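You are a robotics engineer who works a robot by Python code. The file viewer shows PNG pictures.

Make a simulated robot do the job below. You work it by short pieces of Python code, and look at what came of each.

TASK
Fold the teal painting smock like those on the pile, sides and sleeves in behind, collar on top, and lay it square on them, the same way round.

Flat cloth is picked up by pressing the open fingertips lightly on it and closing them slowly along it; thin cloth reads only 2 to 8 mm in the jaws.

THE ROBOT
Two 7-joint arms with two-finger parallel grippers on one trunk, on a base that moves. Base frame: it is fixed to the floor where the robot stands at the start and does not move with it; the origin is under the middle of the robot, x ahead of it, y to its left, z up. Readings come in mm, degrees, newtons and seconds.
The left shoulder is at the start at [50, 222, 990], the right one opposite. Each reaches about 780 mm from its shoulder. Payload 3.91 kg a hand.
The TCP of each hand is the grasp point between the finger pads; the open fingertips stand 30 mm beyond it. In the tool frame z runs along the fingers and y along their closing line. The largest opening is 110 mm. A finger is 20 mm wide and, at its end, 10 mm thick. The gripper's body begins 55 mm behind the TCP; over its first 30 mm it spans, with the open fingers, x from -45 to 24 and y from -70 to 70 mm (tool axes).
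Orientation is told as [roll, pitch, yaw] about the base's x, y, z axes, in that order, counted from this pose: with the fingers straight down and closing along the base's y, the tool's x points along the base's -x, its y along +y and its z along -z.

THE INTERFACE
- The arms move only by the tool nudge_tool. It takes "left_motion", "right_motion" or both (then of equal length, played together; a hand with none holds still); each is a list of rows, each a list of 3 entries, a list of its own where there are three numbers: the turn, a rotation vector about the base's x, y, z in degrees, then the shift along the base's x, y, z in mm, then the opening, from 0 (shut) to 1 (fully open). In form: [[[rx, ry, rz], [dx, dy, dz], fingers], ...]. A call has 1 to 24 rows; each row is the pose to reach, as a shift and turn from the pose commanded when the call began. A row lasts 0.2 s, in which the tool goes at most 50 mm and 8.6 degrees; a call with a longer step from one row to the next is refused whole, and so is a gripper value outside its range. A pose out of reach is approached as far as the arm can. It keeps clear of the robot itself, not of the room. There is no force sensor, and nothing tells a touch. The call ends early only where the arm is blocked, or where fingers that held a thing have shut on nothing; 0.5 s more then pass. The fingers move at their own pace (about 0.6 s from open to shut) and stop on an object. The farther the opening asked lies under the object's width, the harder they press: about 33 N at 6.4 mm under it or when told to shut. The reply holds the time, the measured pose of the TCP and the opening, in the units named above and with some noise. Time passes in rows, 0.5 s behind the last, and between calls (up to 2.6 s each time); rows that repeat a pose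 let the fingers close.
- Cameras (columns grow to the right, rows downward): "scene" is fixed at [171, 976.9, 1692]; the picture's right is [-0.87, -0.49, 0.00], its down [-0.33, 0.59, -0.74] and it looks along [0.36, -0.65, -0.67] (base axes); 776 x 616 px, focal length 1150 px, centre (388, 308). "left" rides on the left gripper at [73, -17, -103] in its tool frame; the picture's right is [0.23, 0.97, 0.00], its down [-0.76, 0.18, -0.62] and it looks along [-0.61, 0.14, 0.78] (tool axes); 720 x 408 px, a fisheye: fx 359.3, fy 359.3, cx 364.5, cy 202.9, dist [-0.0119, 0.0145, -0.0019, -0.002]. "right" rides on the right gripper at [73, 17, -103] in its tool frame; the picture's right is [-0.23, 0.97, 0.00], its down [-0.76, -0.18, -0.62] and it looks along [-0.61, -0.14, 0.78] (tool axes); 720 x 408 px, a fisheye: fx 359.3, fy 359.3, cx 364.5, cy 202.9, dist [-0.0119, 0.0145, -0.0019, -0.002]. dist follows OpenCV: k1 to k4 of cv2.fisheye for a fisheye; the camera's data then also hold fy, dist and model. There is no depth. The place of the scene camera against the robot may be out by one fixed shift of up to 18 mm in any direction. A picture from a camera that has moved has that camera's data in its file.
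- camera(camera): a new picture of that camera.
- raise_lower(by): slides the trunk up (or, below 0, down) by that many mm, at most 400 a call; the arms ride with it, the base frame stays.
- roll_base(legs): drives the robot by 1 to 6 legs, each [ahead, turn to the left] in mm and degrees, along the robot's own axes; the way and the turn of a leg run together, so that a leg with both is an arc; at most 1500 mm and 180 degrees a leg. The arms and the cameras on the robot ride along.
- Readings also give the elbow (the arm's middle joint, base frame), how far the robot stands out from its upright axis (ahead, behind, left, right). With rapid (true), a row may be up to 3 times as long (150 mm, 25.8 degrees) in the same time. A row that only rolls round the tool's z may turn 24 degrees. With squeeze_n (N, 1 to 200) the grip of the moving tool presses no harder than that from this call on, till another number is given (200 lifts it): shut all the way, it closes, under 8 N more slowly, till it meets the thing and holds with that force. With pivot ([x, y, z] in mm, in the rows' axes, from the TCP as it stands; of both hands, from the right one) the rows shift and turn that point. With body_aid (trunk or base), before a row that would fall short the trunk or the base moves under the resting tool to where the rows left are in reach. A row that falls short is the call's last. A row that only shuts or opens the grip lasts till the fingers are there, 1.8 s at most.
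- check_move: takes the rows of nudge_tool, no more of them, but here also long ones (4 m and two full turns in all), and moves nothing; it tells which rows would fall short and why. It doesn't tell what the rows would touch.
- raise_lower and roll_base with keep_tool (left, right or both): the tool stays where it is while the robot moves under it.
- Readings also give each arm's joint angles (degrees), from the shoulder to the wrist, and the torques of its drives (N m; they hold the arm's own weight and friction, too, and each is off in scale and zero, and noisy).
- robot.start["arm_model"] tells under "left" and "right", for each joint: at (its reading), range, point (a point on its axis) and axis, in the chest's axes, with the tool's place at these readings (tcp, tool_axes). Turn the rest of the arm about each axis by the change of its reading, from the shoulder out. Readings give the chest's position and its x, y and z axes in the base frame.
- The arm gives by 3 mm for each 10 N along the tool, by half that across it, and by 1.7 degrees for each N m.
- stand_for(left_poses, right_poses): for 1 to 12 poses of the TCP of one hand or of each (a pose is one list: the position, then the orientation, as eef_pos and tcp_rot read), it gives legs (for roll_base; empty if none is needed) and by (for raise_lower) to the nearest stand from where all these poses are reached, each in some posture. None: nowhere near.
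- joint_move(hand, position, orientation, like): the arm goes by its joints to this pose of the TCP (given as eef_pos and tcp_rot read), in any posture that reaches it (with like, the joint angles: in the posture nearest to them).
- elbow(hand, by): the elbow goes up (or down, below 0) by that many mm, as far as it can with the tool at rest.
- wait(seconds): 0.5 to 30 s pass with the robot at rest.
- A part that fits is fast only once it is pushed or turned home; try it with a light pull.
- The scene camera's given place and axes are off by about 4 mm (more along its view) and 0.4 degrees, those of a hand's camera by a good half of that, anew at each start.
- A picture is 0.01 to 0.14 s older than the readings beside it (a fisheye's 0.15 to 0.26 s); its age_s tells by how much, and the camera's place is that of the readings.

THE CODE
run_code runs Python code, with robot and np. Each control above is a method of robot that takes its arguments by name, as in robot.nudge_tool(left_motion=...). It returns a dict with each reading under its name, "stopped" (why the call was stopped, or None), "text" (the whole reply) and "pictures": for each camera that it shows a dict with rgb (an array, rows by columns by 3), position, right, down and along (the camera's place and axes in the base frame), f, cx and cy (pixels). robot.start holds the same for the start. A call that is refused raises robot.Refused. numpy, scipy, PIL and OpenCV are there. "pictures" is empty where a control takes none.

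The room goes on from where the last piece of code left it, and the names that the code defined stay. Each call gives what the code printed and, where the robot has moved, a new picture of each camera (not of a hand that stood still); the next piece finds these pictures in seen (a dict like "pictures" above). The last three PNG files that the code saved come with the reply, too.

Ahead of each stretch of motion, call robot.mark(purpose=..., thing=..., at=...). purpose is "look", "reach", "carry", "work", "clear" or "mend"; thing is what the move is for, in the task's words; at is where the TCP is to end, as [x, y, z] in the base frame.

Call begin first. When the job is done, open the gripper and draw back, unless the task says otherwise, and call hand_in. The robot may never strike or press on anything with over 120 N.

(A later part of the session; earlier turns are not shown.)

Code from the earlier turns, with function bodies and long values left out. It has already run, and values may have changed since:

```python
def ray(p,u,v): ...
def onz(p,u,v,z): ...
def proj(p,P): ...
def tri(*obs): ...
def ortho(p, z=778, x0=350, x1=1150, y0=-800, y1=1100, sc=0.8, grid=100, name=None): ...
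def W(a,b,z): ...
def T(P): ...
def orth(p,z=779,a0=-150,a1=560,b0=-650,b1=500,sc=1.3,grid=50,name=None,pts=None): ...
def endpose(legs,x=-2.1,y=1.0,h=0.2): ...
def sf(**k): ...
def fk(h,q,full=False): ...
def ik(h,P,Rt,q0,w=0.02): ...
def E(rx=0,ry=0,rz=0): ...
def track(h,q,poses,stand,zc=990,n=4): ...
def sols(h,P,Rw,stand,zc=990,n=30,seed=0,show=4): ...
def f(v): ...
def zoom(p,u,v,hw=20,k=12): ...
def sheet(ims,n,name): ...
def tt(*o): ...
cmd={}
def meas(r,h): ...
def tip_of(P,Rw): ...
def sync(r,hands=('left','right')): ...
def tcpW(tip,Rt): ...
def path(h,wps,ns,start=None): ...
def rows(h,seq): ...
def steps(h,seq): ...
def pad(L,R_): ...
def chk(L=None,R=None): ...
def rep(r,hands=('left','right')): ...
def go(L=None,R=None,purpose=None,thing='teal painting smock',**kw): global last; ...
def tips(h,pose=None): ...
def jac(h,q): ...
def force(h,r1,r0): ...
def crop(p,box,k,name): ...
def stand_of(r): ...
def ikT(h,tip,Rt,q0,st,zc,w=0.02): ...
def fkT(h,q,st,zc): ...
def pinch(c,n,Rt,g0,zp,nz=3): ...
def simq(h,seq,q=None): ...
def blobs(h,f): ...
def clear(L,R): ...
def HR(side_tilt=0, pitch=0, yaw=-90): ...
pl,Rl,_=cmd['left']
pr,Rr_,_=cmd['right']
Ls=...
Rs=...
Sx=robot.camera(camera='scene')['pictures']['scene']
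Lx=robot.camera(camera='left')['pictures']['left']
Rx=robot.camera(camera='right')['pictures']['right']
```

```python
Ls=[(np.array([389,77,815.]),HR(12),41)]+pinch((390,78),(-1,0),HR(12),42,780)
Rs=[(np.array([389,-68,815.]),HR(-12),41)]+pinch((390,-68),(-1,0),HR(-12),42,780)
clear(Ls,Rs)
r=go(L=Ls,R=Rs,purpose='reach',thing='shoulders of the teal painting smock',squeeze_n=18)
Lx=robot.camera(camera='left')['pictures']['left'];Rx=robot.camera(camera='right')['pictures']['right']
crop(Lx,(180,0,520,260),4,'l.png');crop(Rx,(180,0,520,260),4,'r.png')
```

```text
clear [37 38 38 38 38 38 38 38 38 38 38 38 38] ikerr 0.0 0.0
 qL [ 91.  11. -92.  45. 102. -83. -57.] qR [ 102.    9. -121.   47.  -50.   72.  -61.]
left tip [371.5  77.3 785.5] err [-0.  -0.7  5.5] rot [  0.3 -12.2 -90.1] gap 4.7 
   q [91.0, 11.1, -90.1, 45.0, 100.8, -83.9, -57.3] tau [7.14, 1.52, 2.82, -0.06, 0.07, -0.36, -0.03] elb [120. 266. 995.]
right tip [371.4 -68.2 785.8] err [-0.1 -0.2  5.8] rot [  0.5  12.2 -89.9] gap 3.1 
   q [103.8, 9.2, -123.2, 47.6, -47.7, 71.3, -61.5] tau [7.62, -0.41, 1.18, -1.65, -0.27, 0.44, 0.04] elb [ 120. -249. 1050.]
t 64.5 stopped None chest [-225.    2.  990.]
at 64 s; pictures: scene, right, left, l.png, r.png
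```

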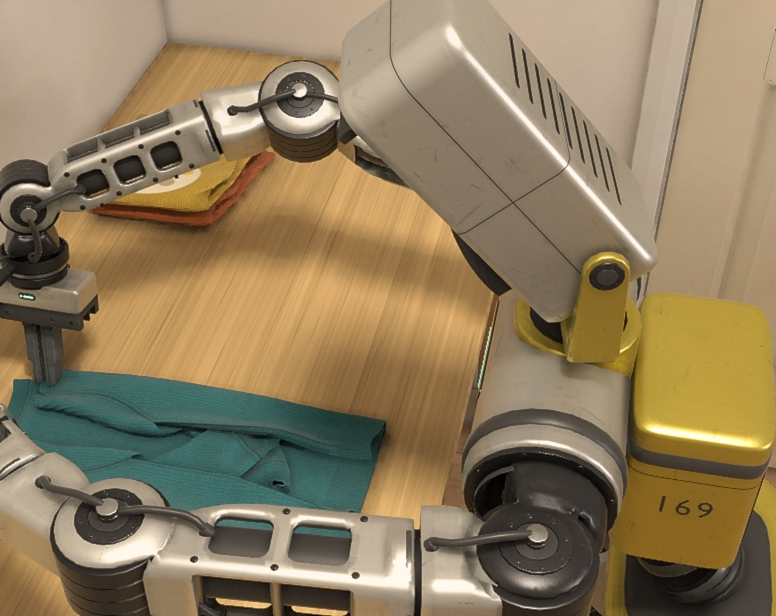

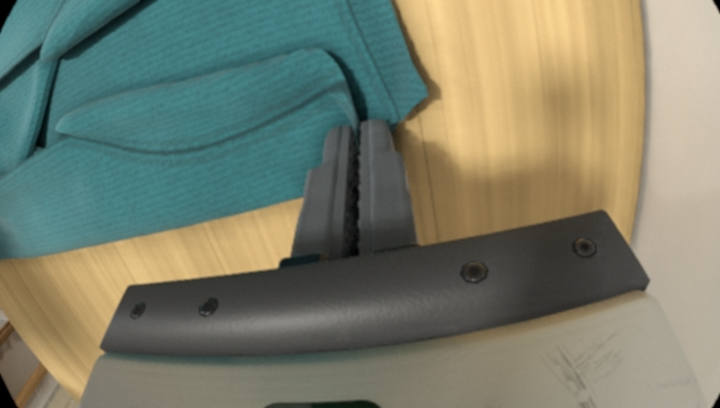

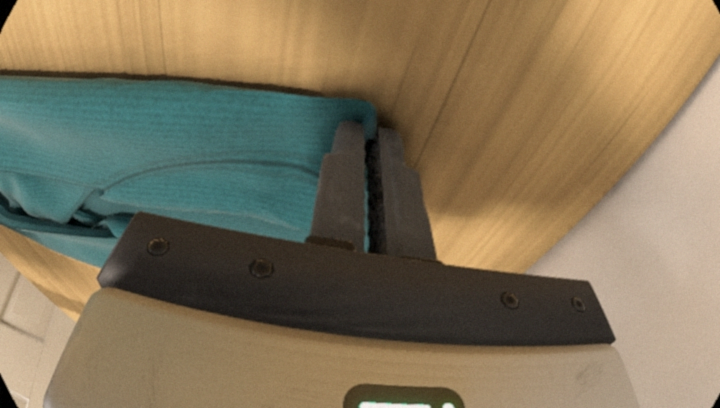

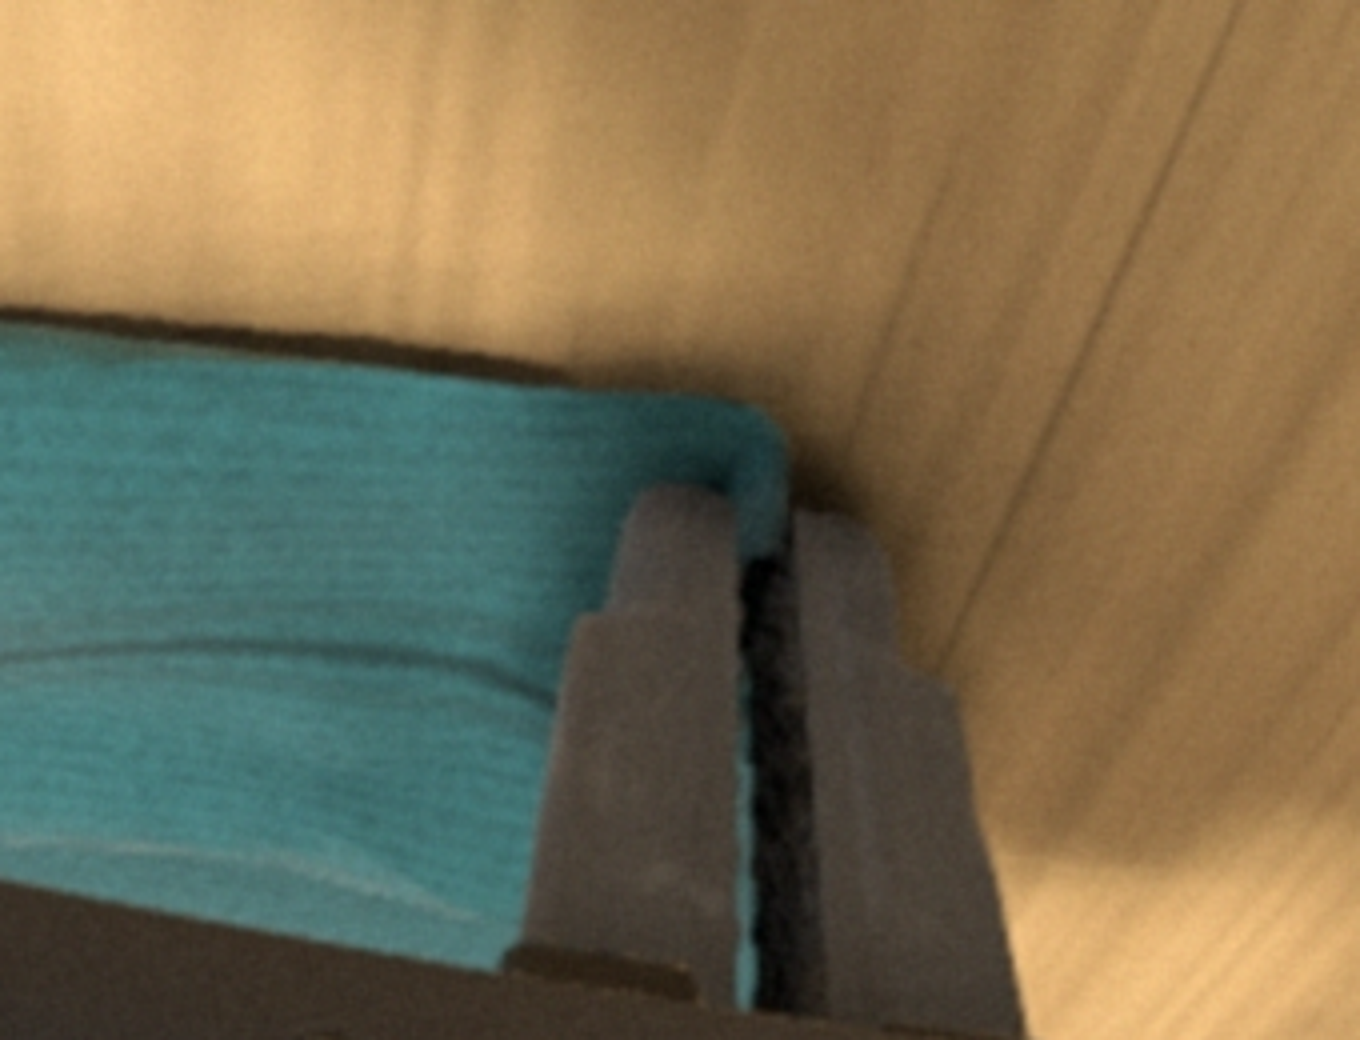

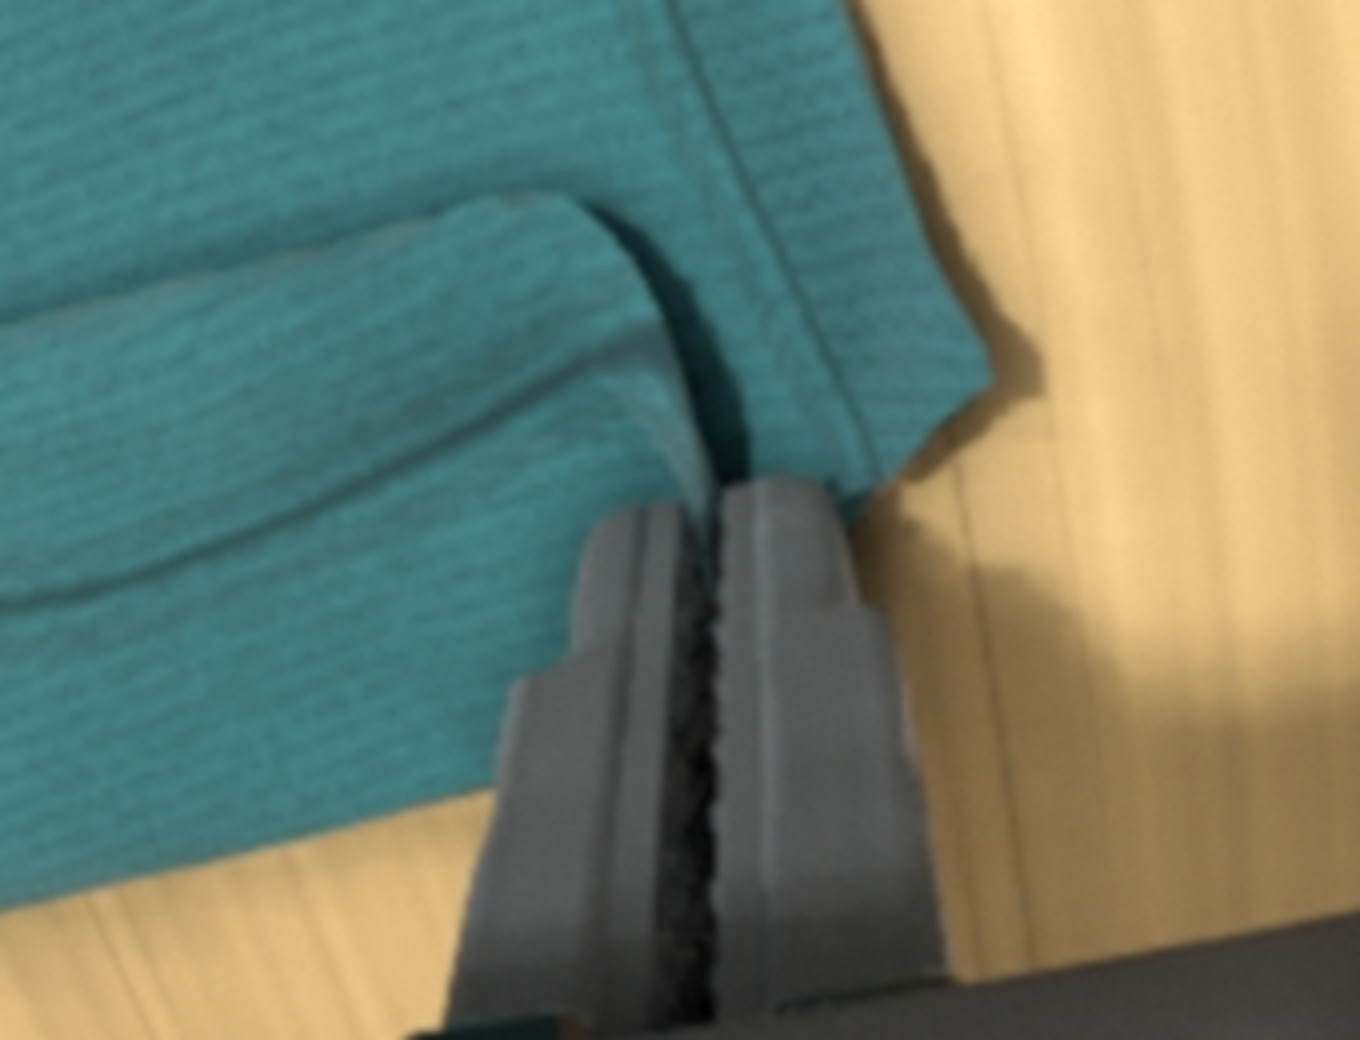

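```python
Ls=path('left',[((367,78,800),HR(12),0),((345,78,843),HR(12,3),0),((305,78,892),HR(12,6),0),((262,78,925),HR(12,8),0)],[2,2,2,3])
Rs=path('right',[((367,-68,800),HR(-12),0),((345,-68,843),HR(-12,3),0),((305,-68,892),HR(-12,6),0),((262,-68,925),HR(-12,8),0)],[2,2,2,3])
clear(Ls,Rs)
r=go(L=Ls,R=Rs,purpose='work',thing='upper half of the teal painting smock')
Sx=robot.camera(camera='scene')['pictures']['scene'];crop(Sx,(60,250,420,560),4,'z.png')
```

```text
clear [38 38 38 38 38 38 38 38 38] ikerr 0.0 0.0
 qL [106.  30. -85.  89. 103. -89. -30.] qR [ 133.   25. -122.   90.  -50.   67.  -40.]
left tip [261.7  78.2 925.2] err [-0.3  0.2  0.2] rot [  7.9 -11.9 -91.4] gap 4.4 
   q [107.9, 30.0, -86.9, 89.0, 104.8, -87.8, -30.2] tau [8.22, -0.42, 5.94, -1.54, 0.29, 0.1, -0.07] elb [  78.  358. 1073.]
right tip [261.6 -68.  924.8] err [-0.4 -0.  -0.2] rot [  8.1  11.8 -88.4] gap 3.1 
   q [132.6, 24.9, -122.3, 90.0, -50.2, 67.0, -39.6] tau [8.2, -1.14, 4.08, -4.56, 0.09, -0.17, -0.05] elb [  41. -328. 1170.]
t 66.7 stopped None chest [-223.    2.  990.]
at 67 s; pictures: scene, right, left, z.png
```

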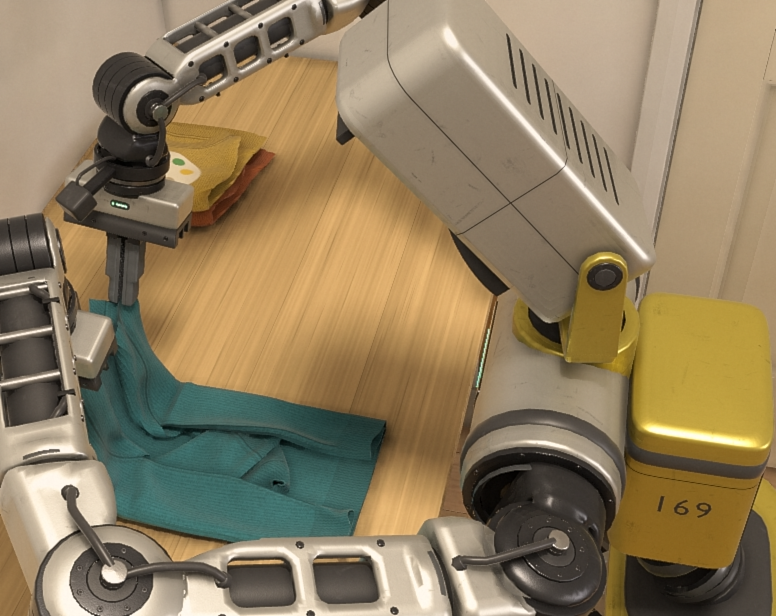

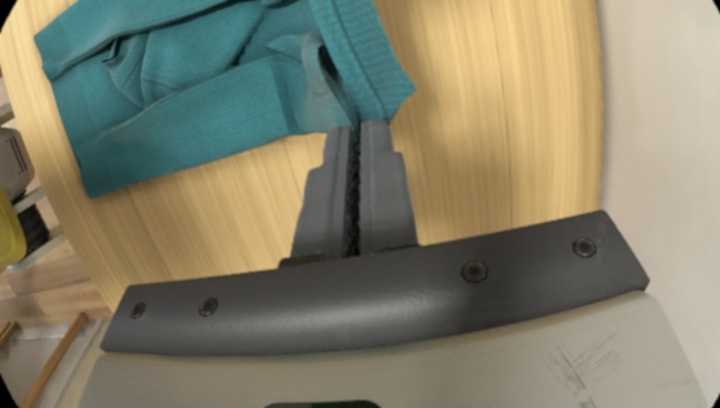

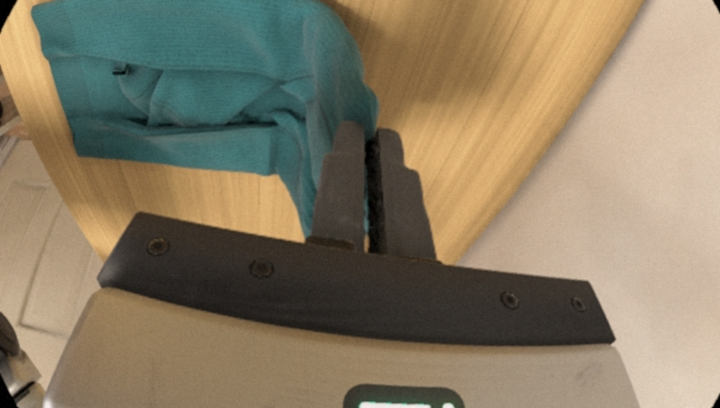

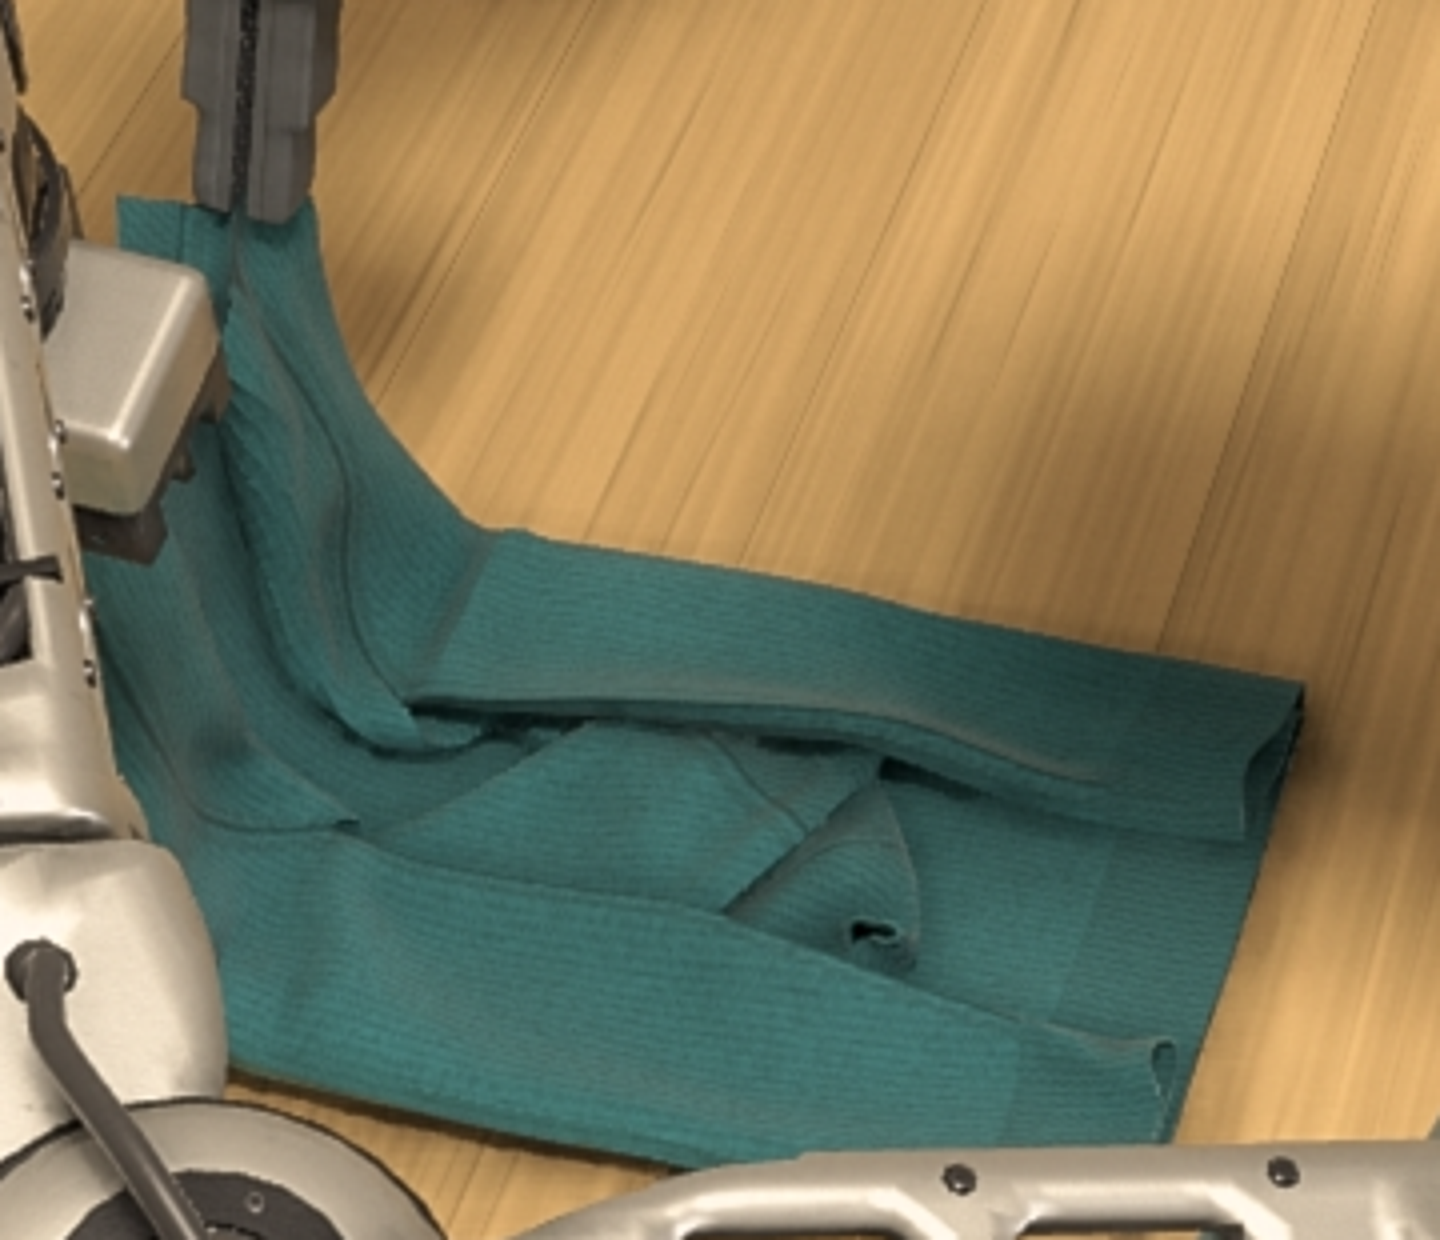

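```python
robot.mark(purpose='work',thing='upper half of the teal painting smock',at=[float(x) for x in tcpW((132,-68,925),HR(-12,8))[0]])
r=robot.roll_base(legs=[[-130,0]]);last=r;sync(r);rep(r)
print(r['robot x, y, heading'],stand_of(r))
Sx=robot.camera(camera='scene')['pictures']['scene'];crop(Sx,(60,250,420,560),4,'z.png')
Lx=robot.camera(camera='left')['pictures']['left'];Rx=robot.camera(camera='right')['pictures']['right']
orth(Lx,z=785,name='l.png',b0=-120,b1=160,a0=-60,a1=250,sc=3,grid=20)
orth(Rx,z=785,name='r.png',b0=-160,b1=120,a0=-60,a1=250,sc=3,grid=20)
```

```text
left tip [129.1  77.4 924.9] err [0. 0. 0.] rot [  8.2 -11.8 -91.4] gap 4.4 
   q [107.9, 29.9, -87.0, 89.1, 104.5, -87.6, -30.2] tau [8.35, -0.33, 6.21, -1.17, 0.21, 0.17, 0.01] elb [ -56.  358. 1073.]
right tip [129.2 -68.7 924.6] err [0. 0. 0.] rot [  8.3  11.9 -88.2] gap 3.1 
   q [132.6, 25.0, -122.3, 90.2, -50.4, 66.7, -39.6] tau [8.63, -1.18, 4.11, -4.41, -0.06, -0.35, 0.01] elb [ -91. -330. 1169.]
t 68.2 stopped None chest [-356.    0.  990.]
[210.0, 238.3, 17.7] ((np.float64(-356.4191943158234), np.float64(0.2189138170145209), np.float64(0.7058322315057006)), np.float64(990.0))
at 68 s; pictures: scene, right, left, z.png, l.png, r.png
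```

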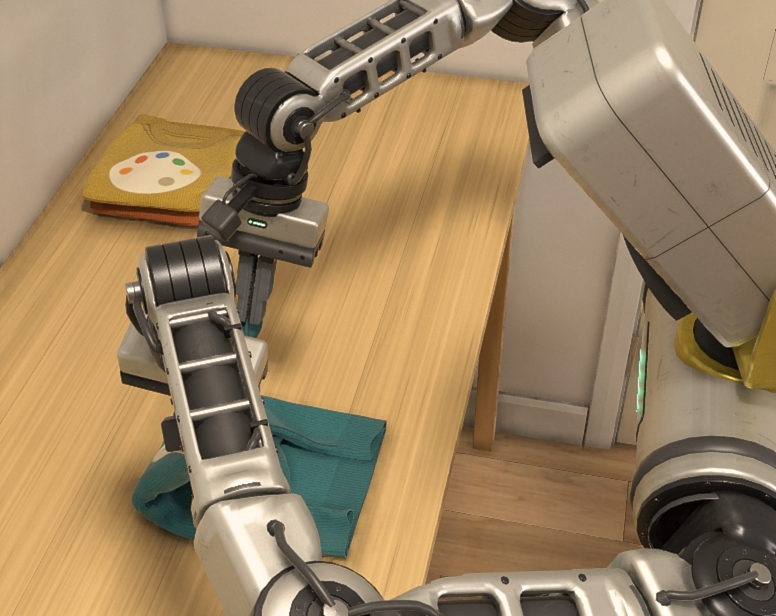

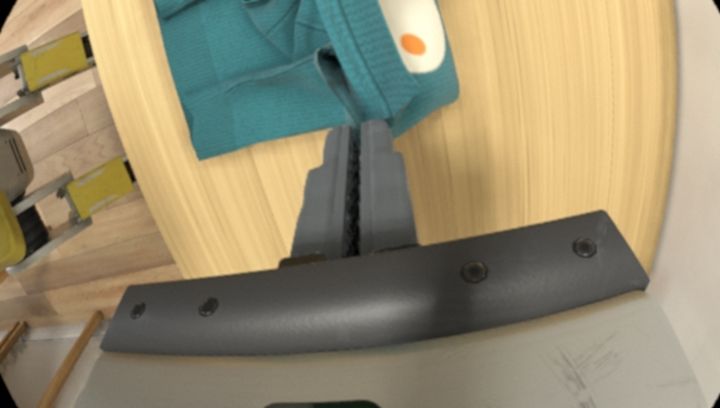

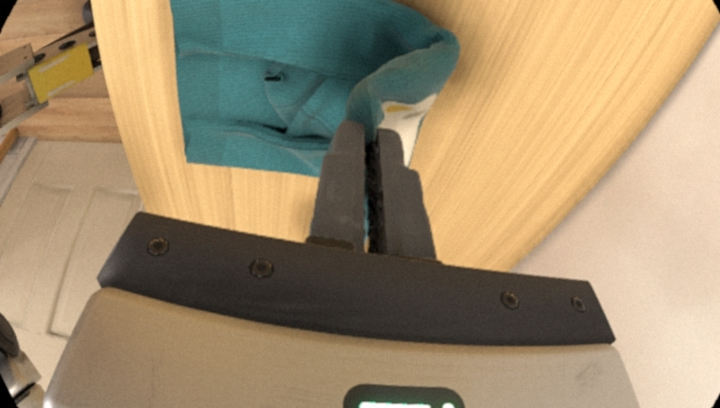

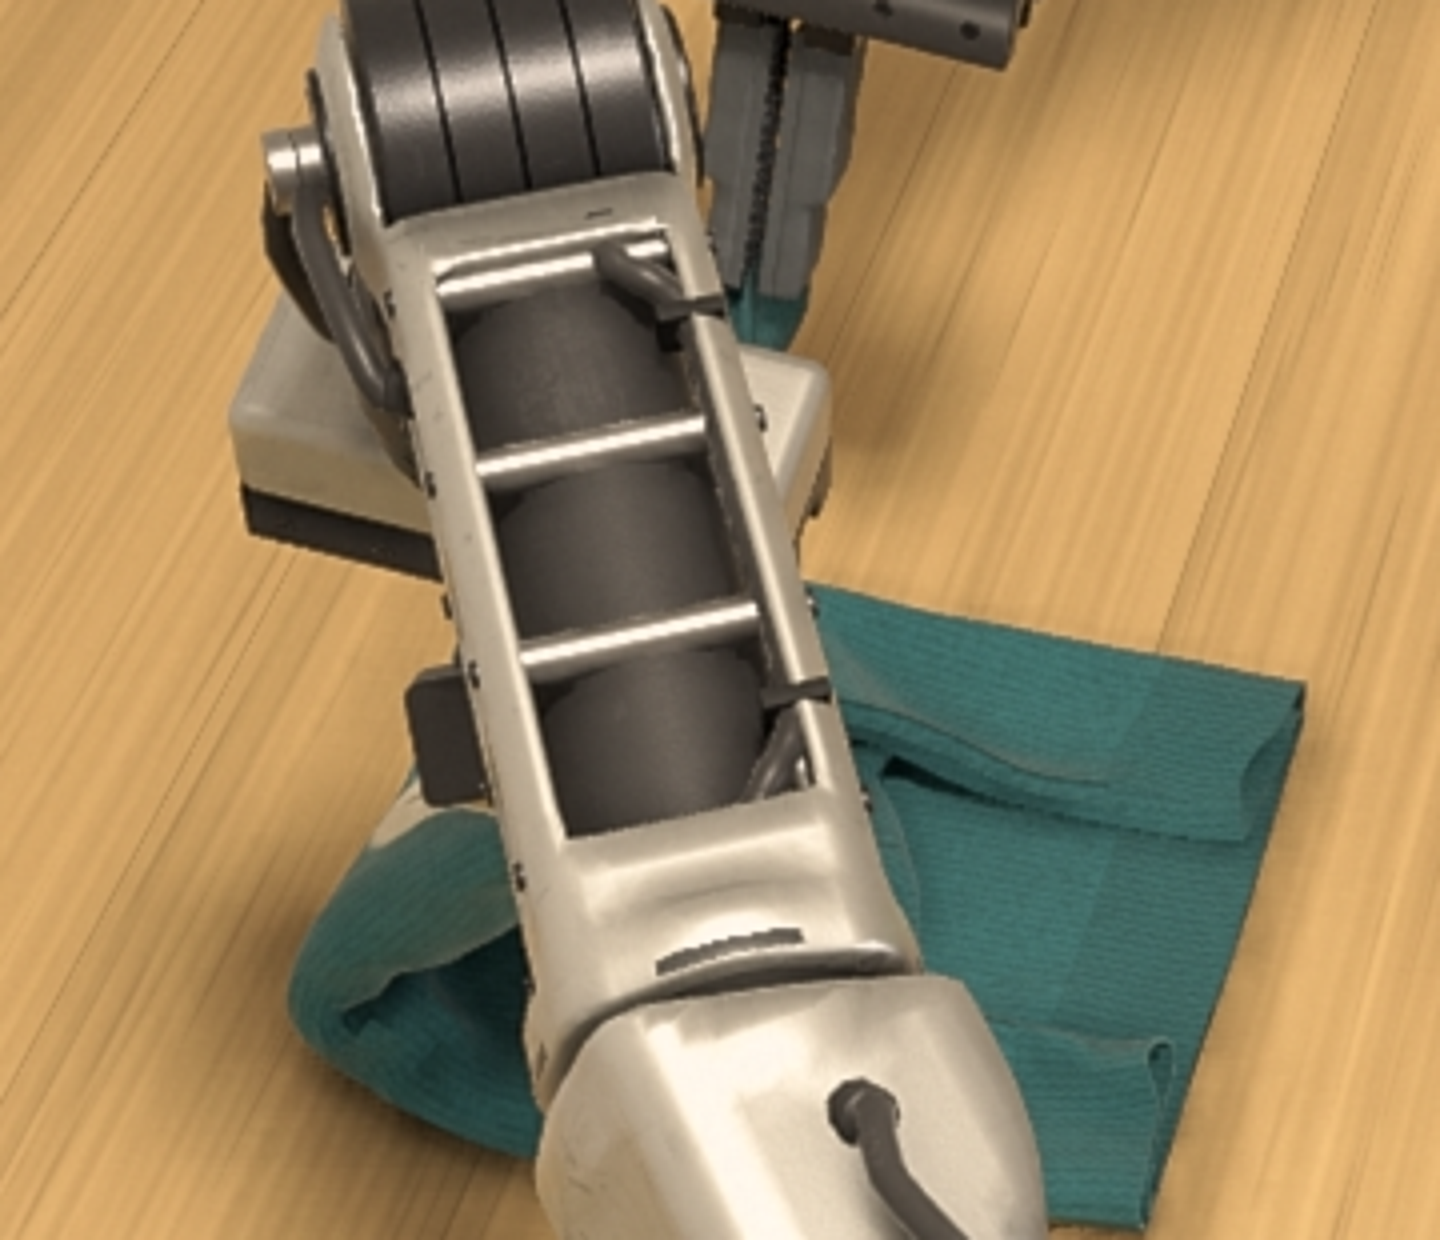

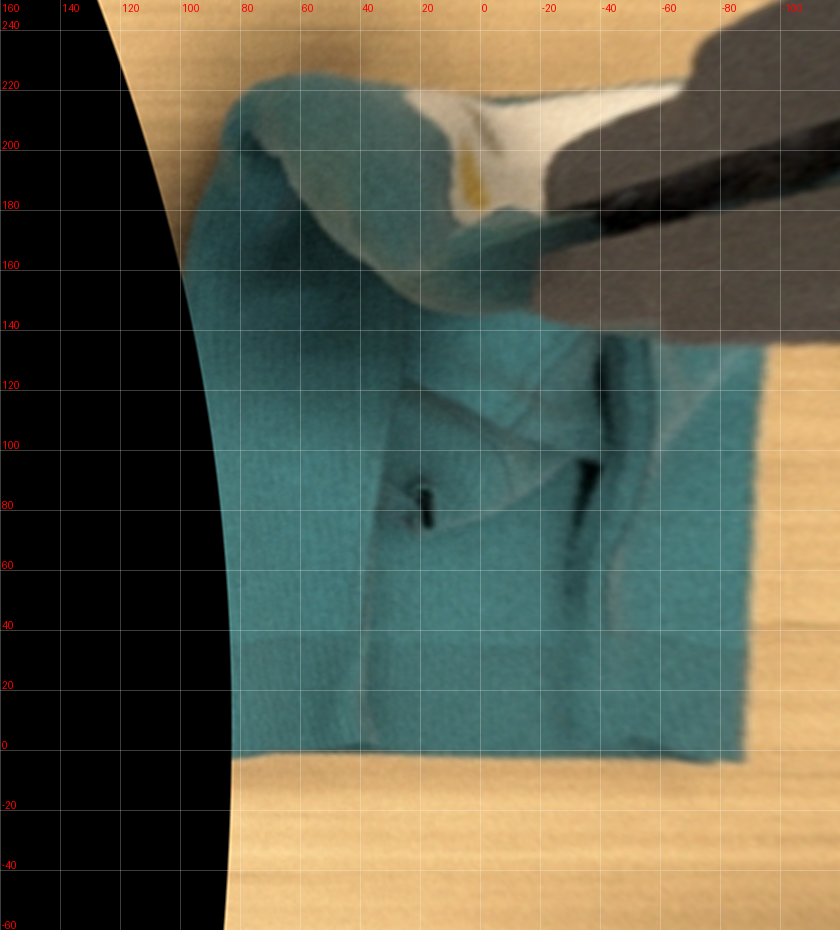

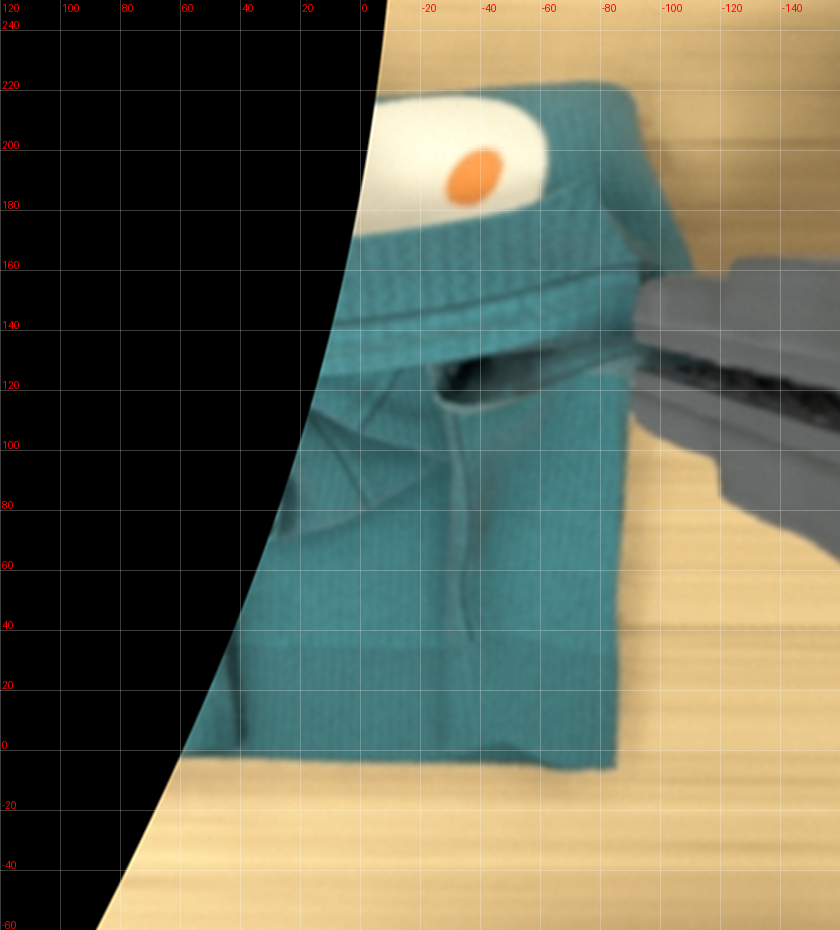

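```python
Ls=path('left',[((88,77,888),HR(12,16),0),((58,76,842),HR(12,25),0),((45,76,808),HR(12,32),0)],[2,3,3])
Rs=path('right',[((88,-69,888),HR(-12,16),0),((58,-70,842),HR(-12,25),0),((45,-70,808),HR(-12,32),0)],[2,3,3])
clear(Ls,Rs);chk(L=Ls,R=Rs)
```

```text
clear [38 38 38 38 38 38 38 38] ikerr 0.0 0.0
 qL [ 98.  42. -98. 135.  59. -74.   5.] qR [ 135.   26. -135.  136. -118.   44.   27.]
L 8 [32.  4.]
R 8 [31.9  3.9]
every row is in reach
at 68 s; pictures: scene
```

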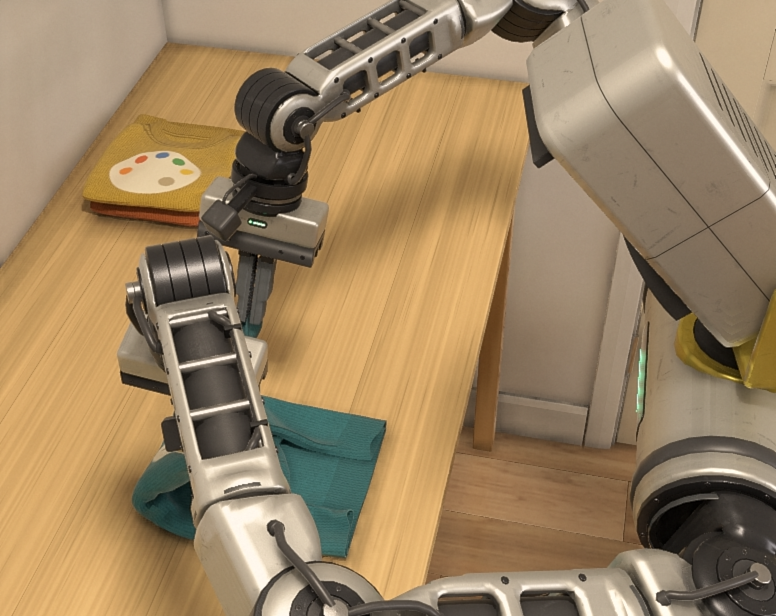

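```python
r=go(L=Ls,R=Rs,purpose='work',thing='upper half of the teal painting smock')
Sx=robot.camera(camera='scene')['pictures']['scene'];crop(Sx,(100,330,460,616),4,'z.png')
Lx=robot.camera(camera='left')['pictures']['left'];Rx=robot.camera(camera='right')['pictures']['right']
orth(Lx,z=795,name='l.png',b0=-120,b1=160,a0=-60,a1=250,sc=3,grid=20)
orth(Rx,z=795,name='r.png',b0=-160,b1=120,a0=-60,a1=250,sc=3,grid=20)
```

```text
left tip [ 44.9  75.7 808.1] err [-0.1 -0.3  0.1] rot [ 32.4 -10.2 -96.6] gap 4.2 
   q [98.7, 41.5, -98.7, 134.9, 59.5, -73.4, 5.3] tau [6.38, -0.3, 5.33, -0.37, -0.24, 0.03, -0.03] elb [ -78.  409. 1023.]
right tip [ 45.4 -69.7 808.2] err [0.4 0.3 0.2] rot [ 32.4  10.2 -83.4] gap 2.9 
   q [127.1, 32.1, -127.3, 135.5, -117.5, 52.1, 20.4] tau [6.89, -0.58, 3.74, -1.83, -0.4, 0.11, -0.01] elb [ -88. -363. 1138.]
t 70.9 stopped None chest [-357.    0.  990.]
at 71 s; pictures: scene, right, left, z.png, l.png, r.png
```

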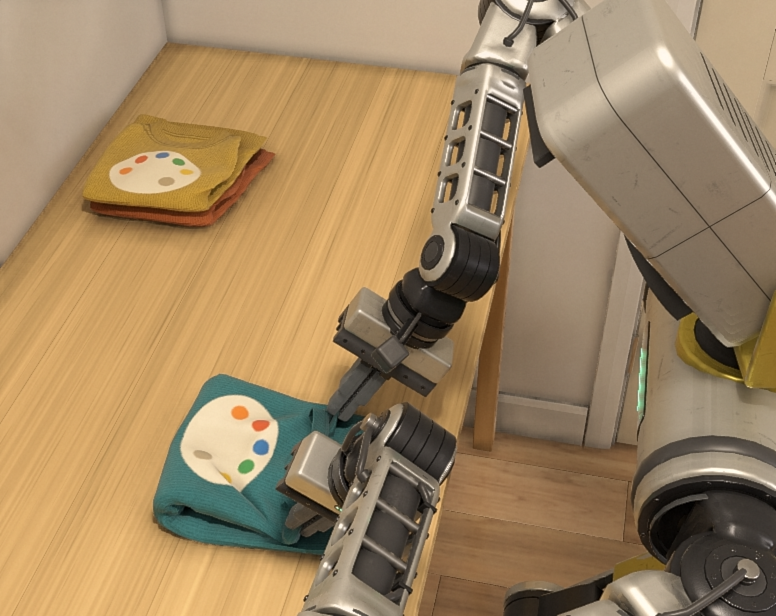

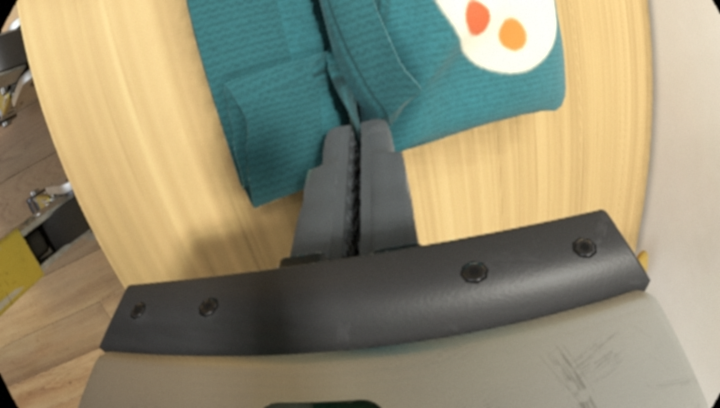

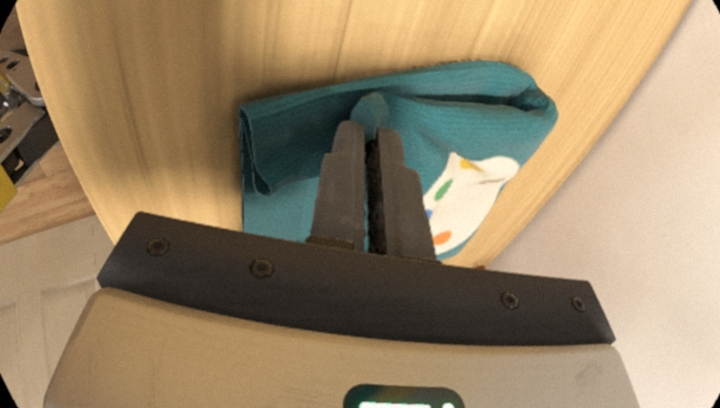

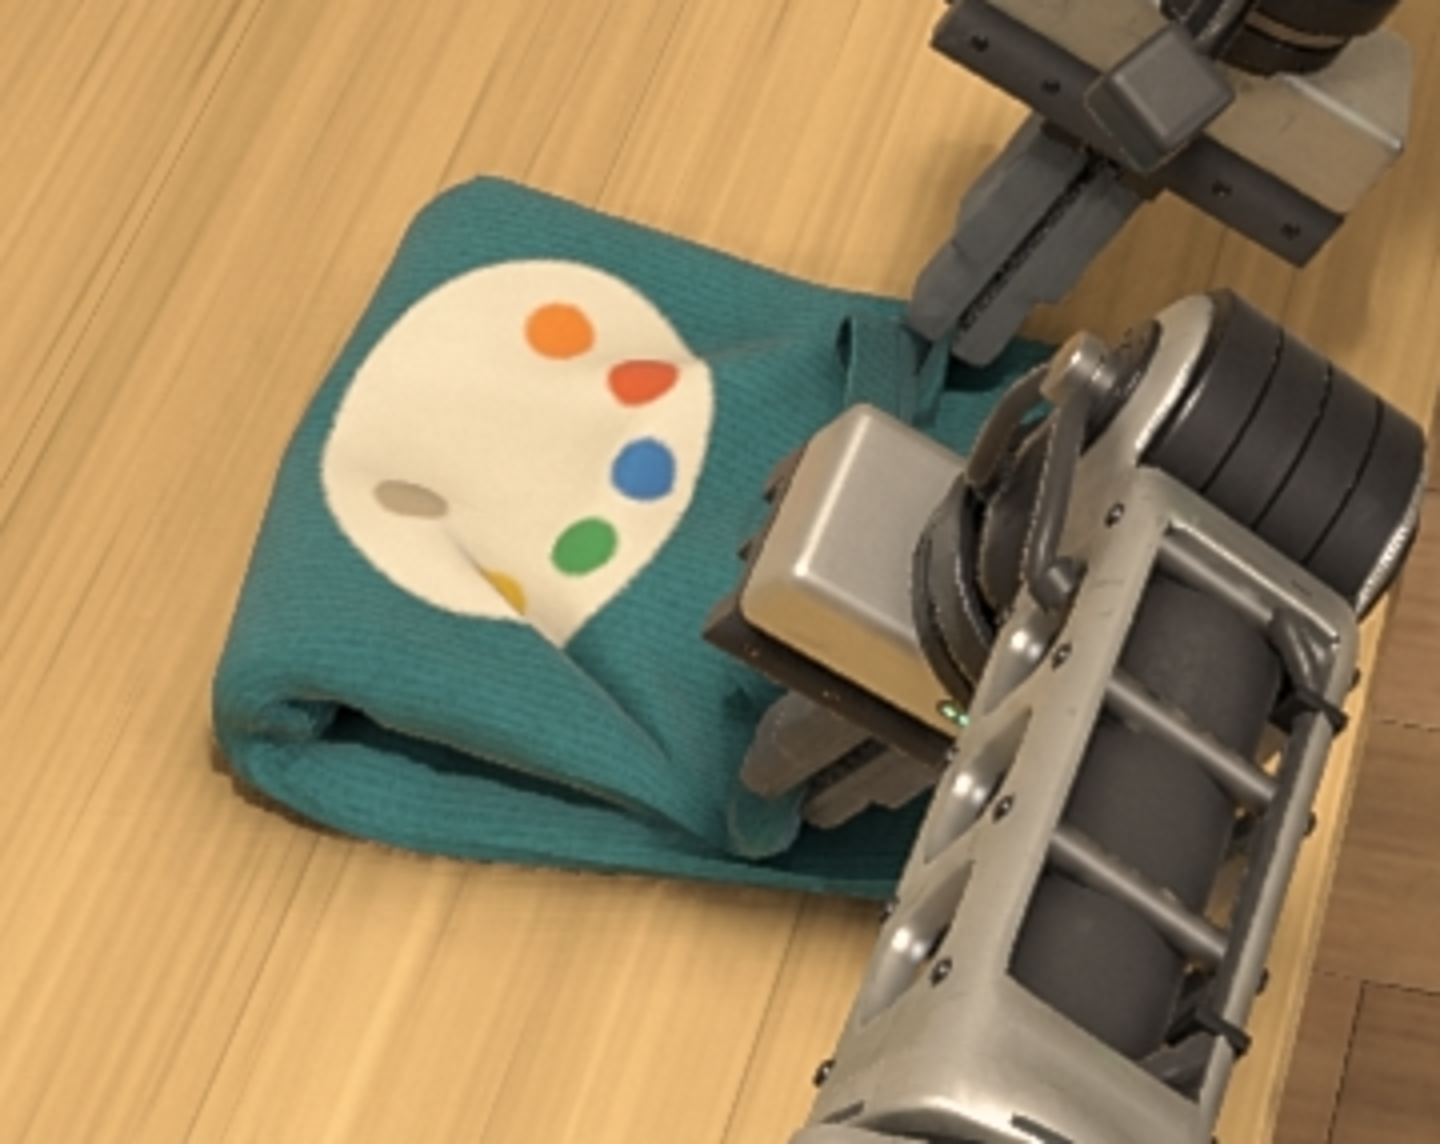

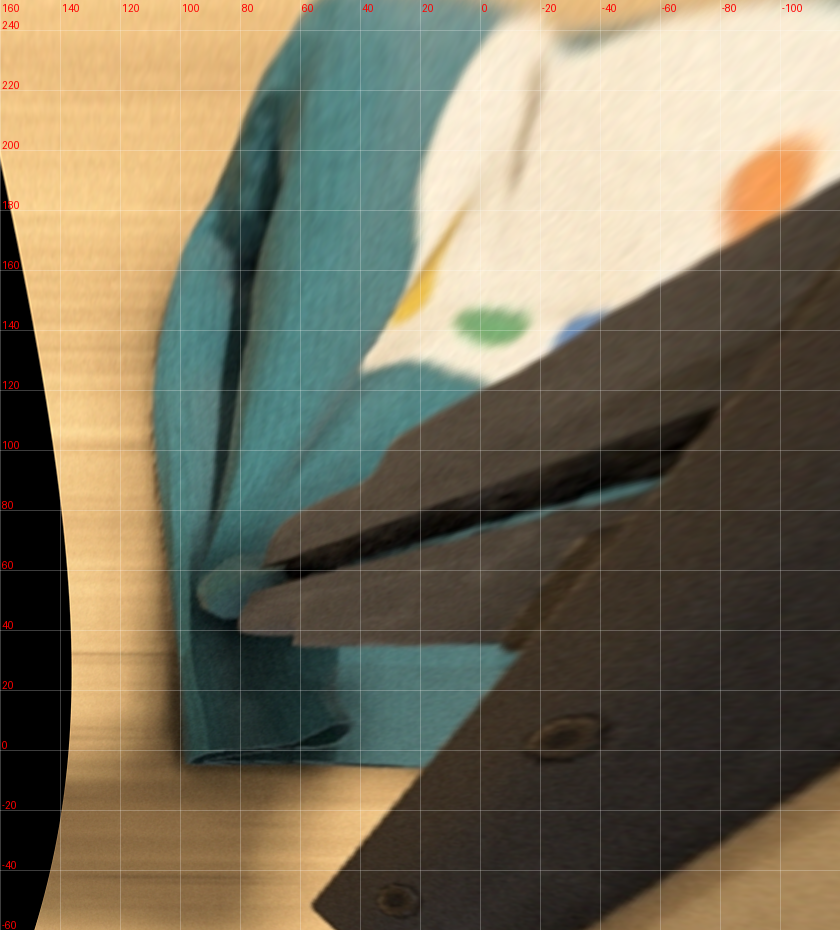

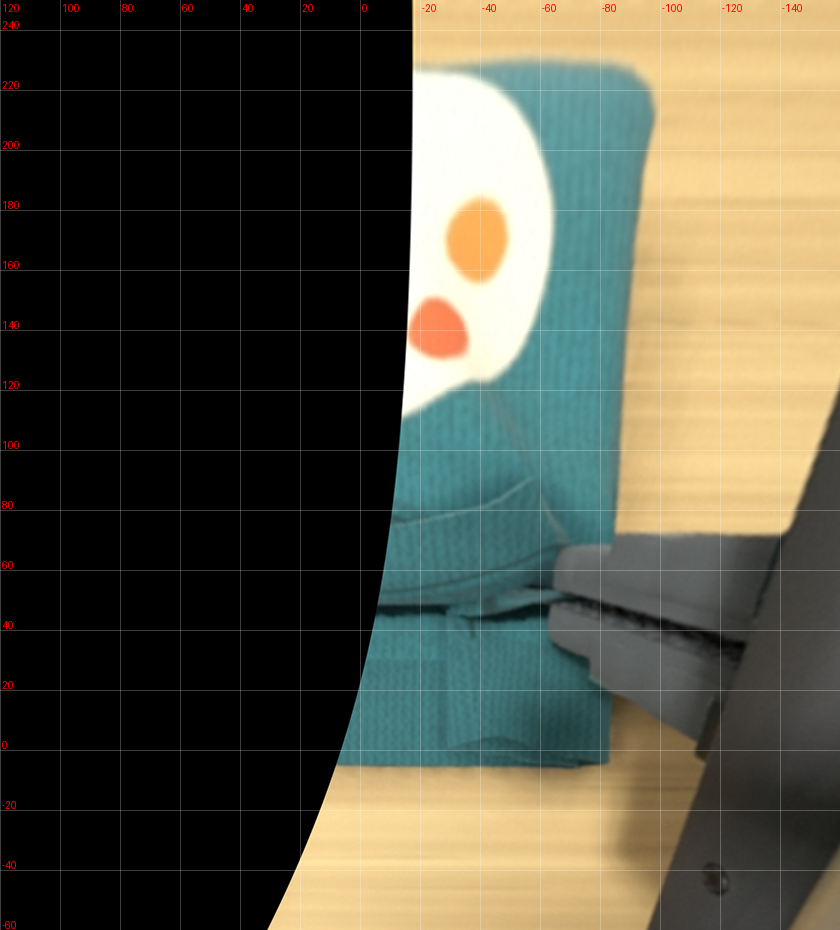

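```python
Ls=[(np.array([40,76,805.]),HR(12,32),0),(np.array([37,76,805.]),HR(12,32),14),(np.array([30,76,806.]),HR(12,32),26),(np.array([18,76,807.]),HR(12,31),30)]
Rs=[(np.array([40,-70,805.]),HR(-12,32),0),(np.array([37,-70,805.]),HR(-12,32),14),(np.array([30,-70,806.]),HR(-12,32),26),(np.array([18,-70,807.]),HR(-12,31),30)]
Ls+=path('left',[((2,77,820),HR(13,26),40),((8,78,850),HR(15,8),50)],[2,4],start=Ls[-1])
Rs+=path('right',[((2,-69,820),HR(-11,26),40),((8,-66,850),HR(-8,8),50)],[2,4],start=Rs[-1])
clear(Ls,Rs);chk(L=Ls,R=Rs)
r=go(L=Ls,R=Rs,purpose='clear',thing='shoulders of the teal painting smock')
Sx=robot.camera(camera='scene')['pictures']['scene'];crop(Sx,(100,330,460,616),4,'z.png')
Lx=robot.camera(camera='left')['pictures']['left'];Rx=robot.camera(camera='right')['pictures']['right']
orth(Lx,z=790,name='l.png',b0=-120,b1=160,a0=-60,a1=250,sc=3,grid=20)
orth(Rx,z=790,name='r.png',b0=-160,b1=120,a0=-60,a1=250,sc=3,grid=20)
```

```text
clear [38 38 38 38 38 37 36 35 33 32] ikerr 0.0 0.0
 qL [102.  43. -88. 124.  98. -77. -10.] qR [ 128.   33. -115.  122.  -71.   63.   -9.]
L 10 [11.9  4.5]
R 10 [12.   4.6]
every row is in reach
left tip [  7.8  78.6 849.4] err [-0.2  0.6 -0.6] rot [  8.3 -14.9 -92. ] gap 49.9 
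   q [103.2, 43.5, -89.3, 124.4, 98.0, -76.4, -9.8] tau [5.88, 0.23, 5.44, -1.2, 0.16, 0.43, -0.1] elb [ -89.  416. 1042.]
right tip [  7.9 -65.6 850.5] err [-0.1  0.4  0.5] rot [  8.3   7.7 -88.9] gap 50.2 
   q [130.6, 31.8, -117.3, 122.4, -69.2, 61.4, -9.4] tau [6.98, -0.39, 4.0, -3.22, -0.19, -0.29, 0.02] elb [ -97. -360. 1153.]
t 77.0 stopped None chest [-357.    0.  989.]
at 77 s; pictures: scene, right, left, z.png, l.png, r.png
```

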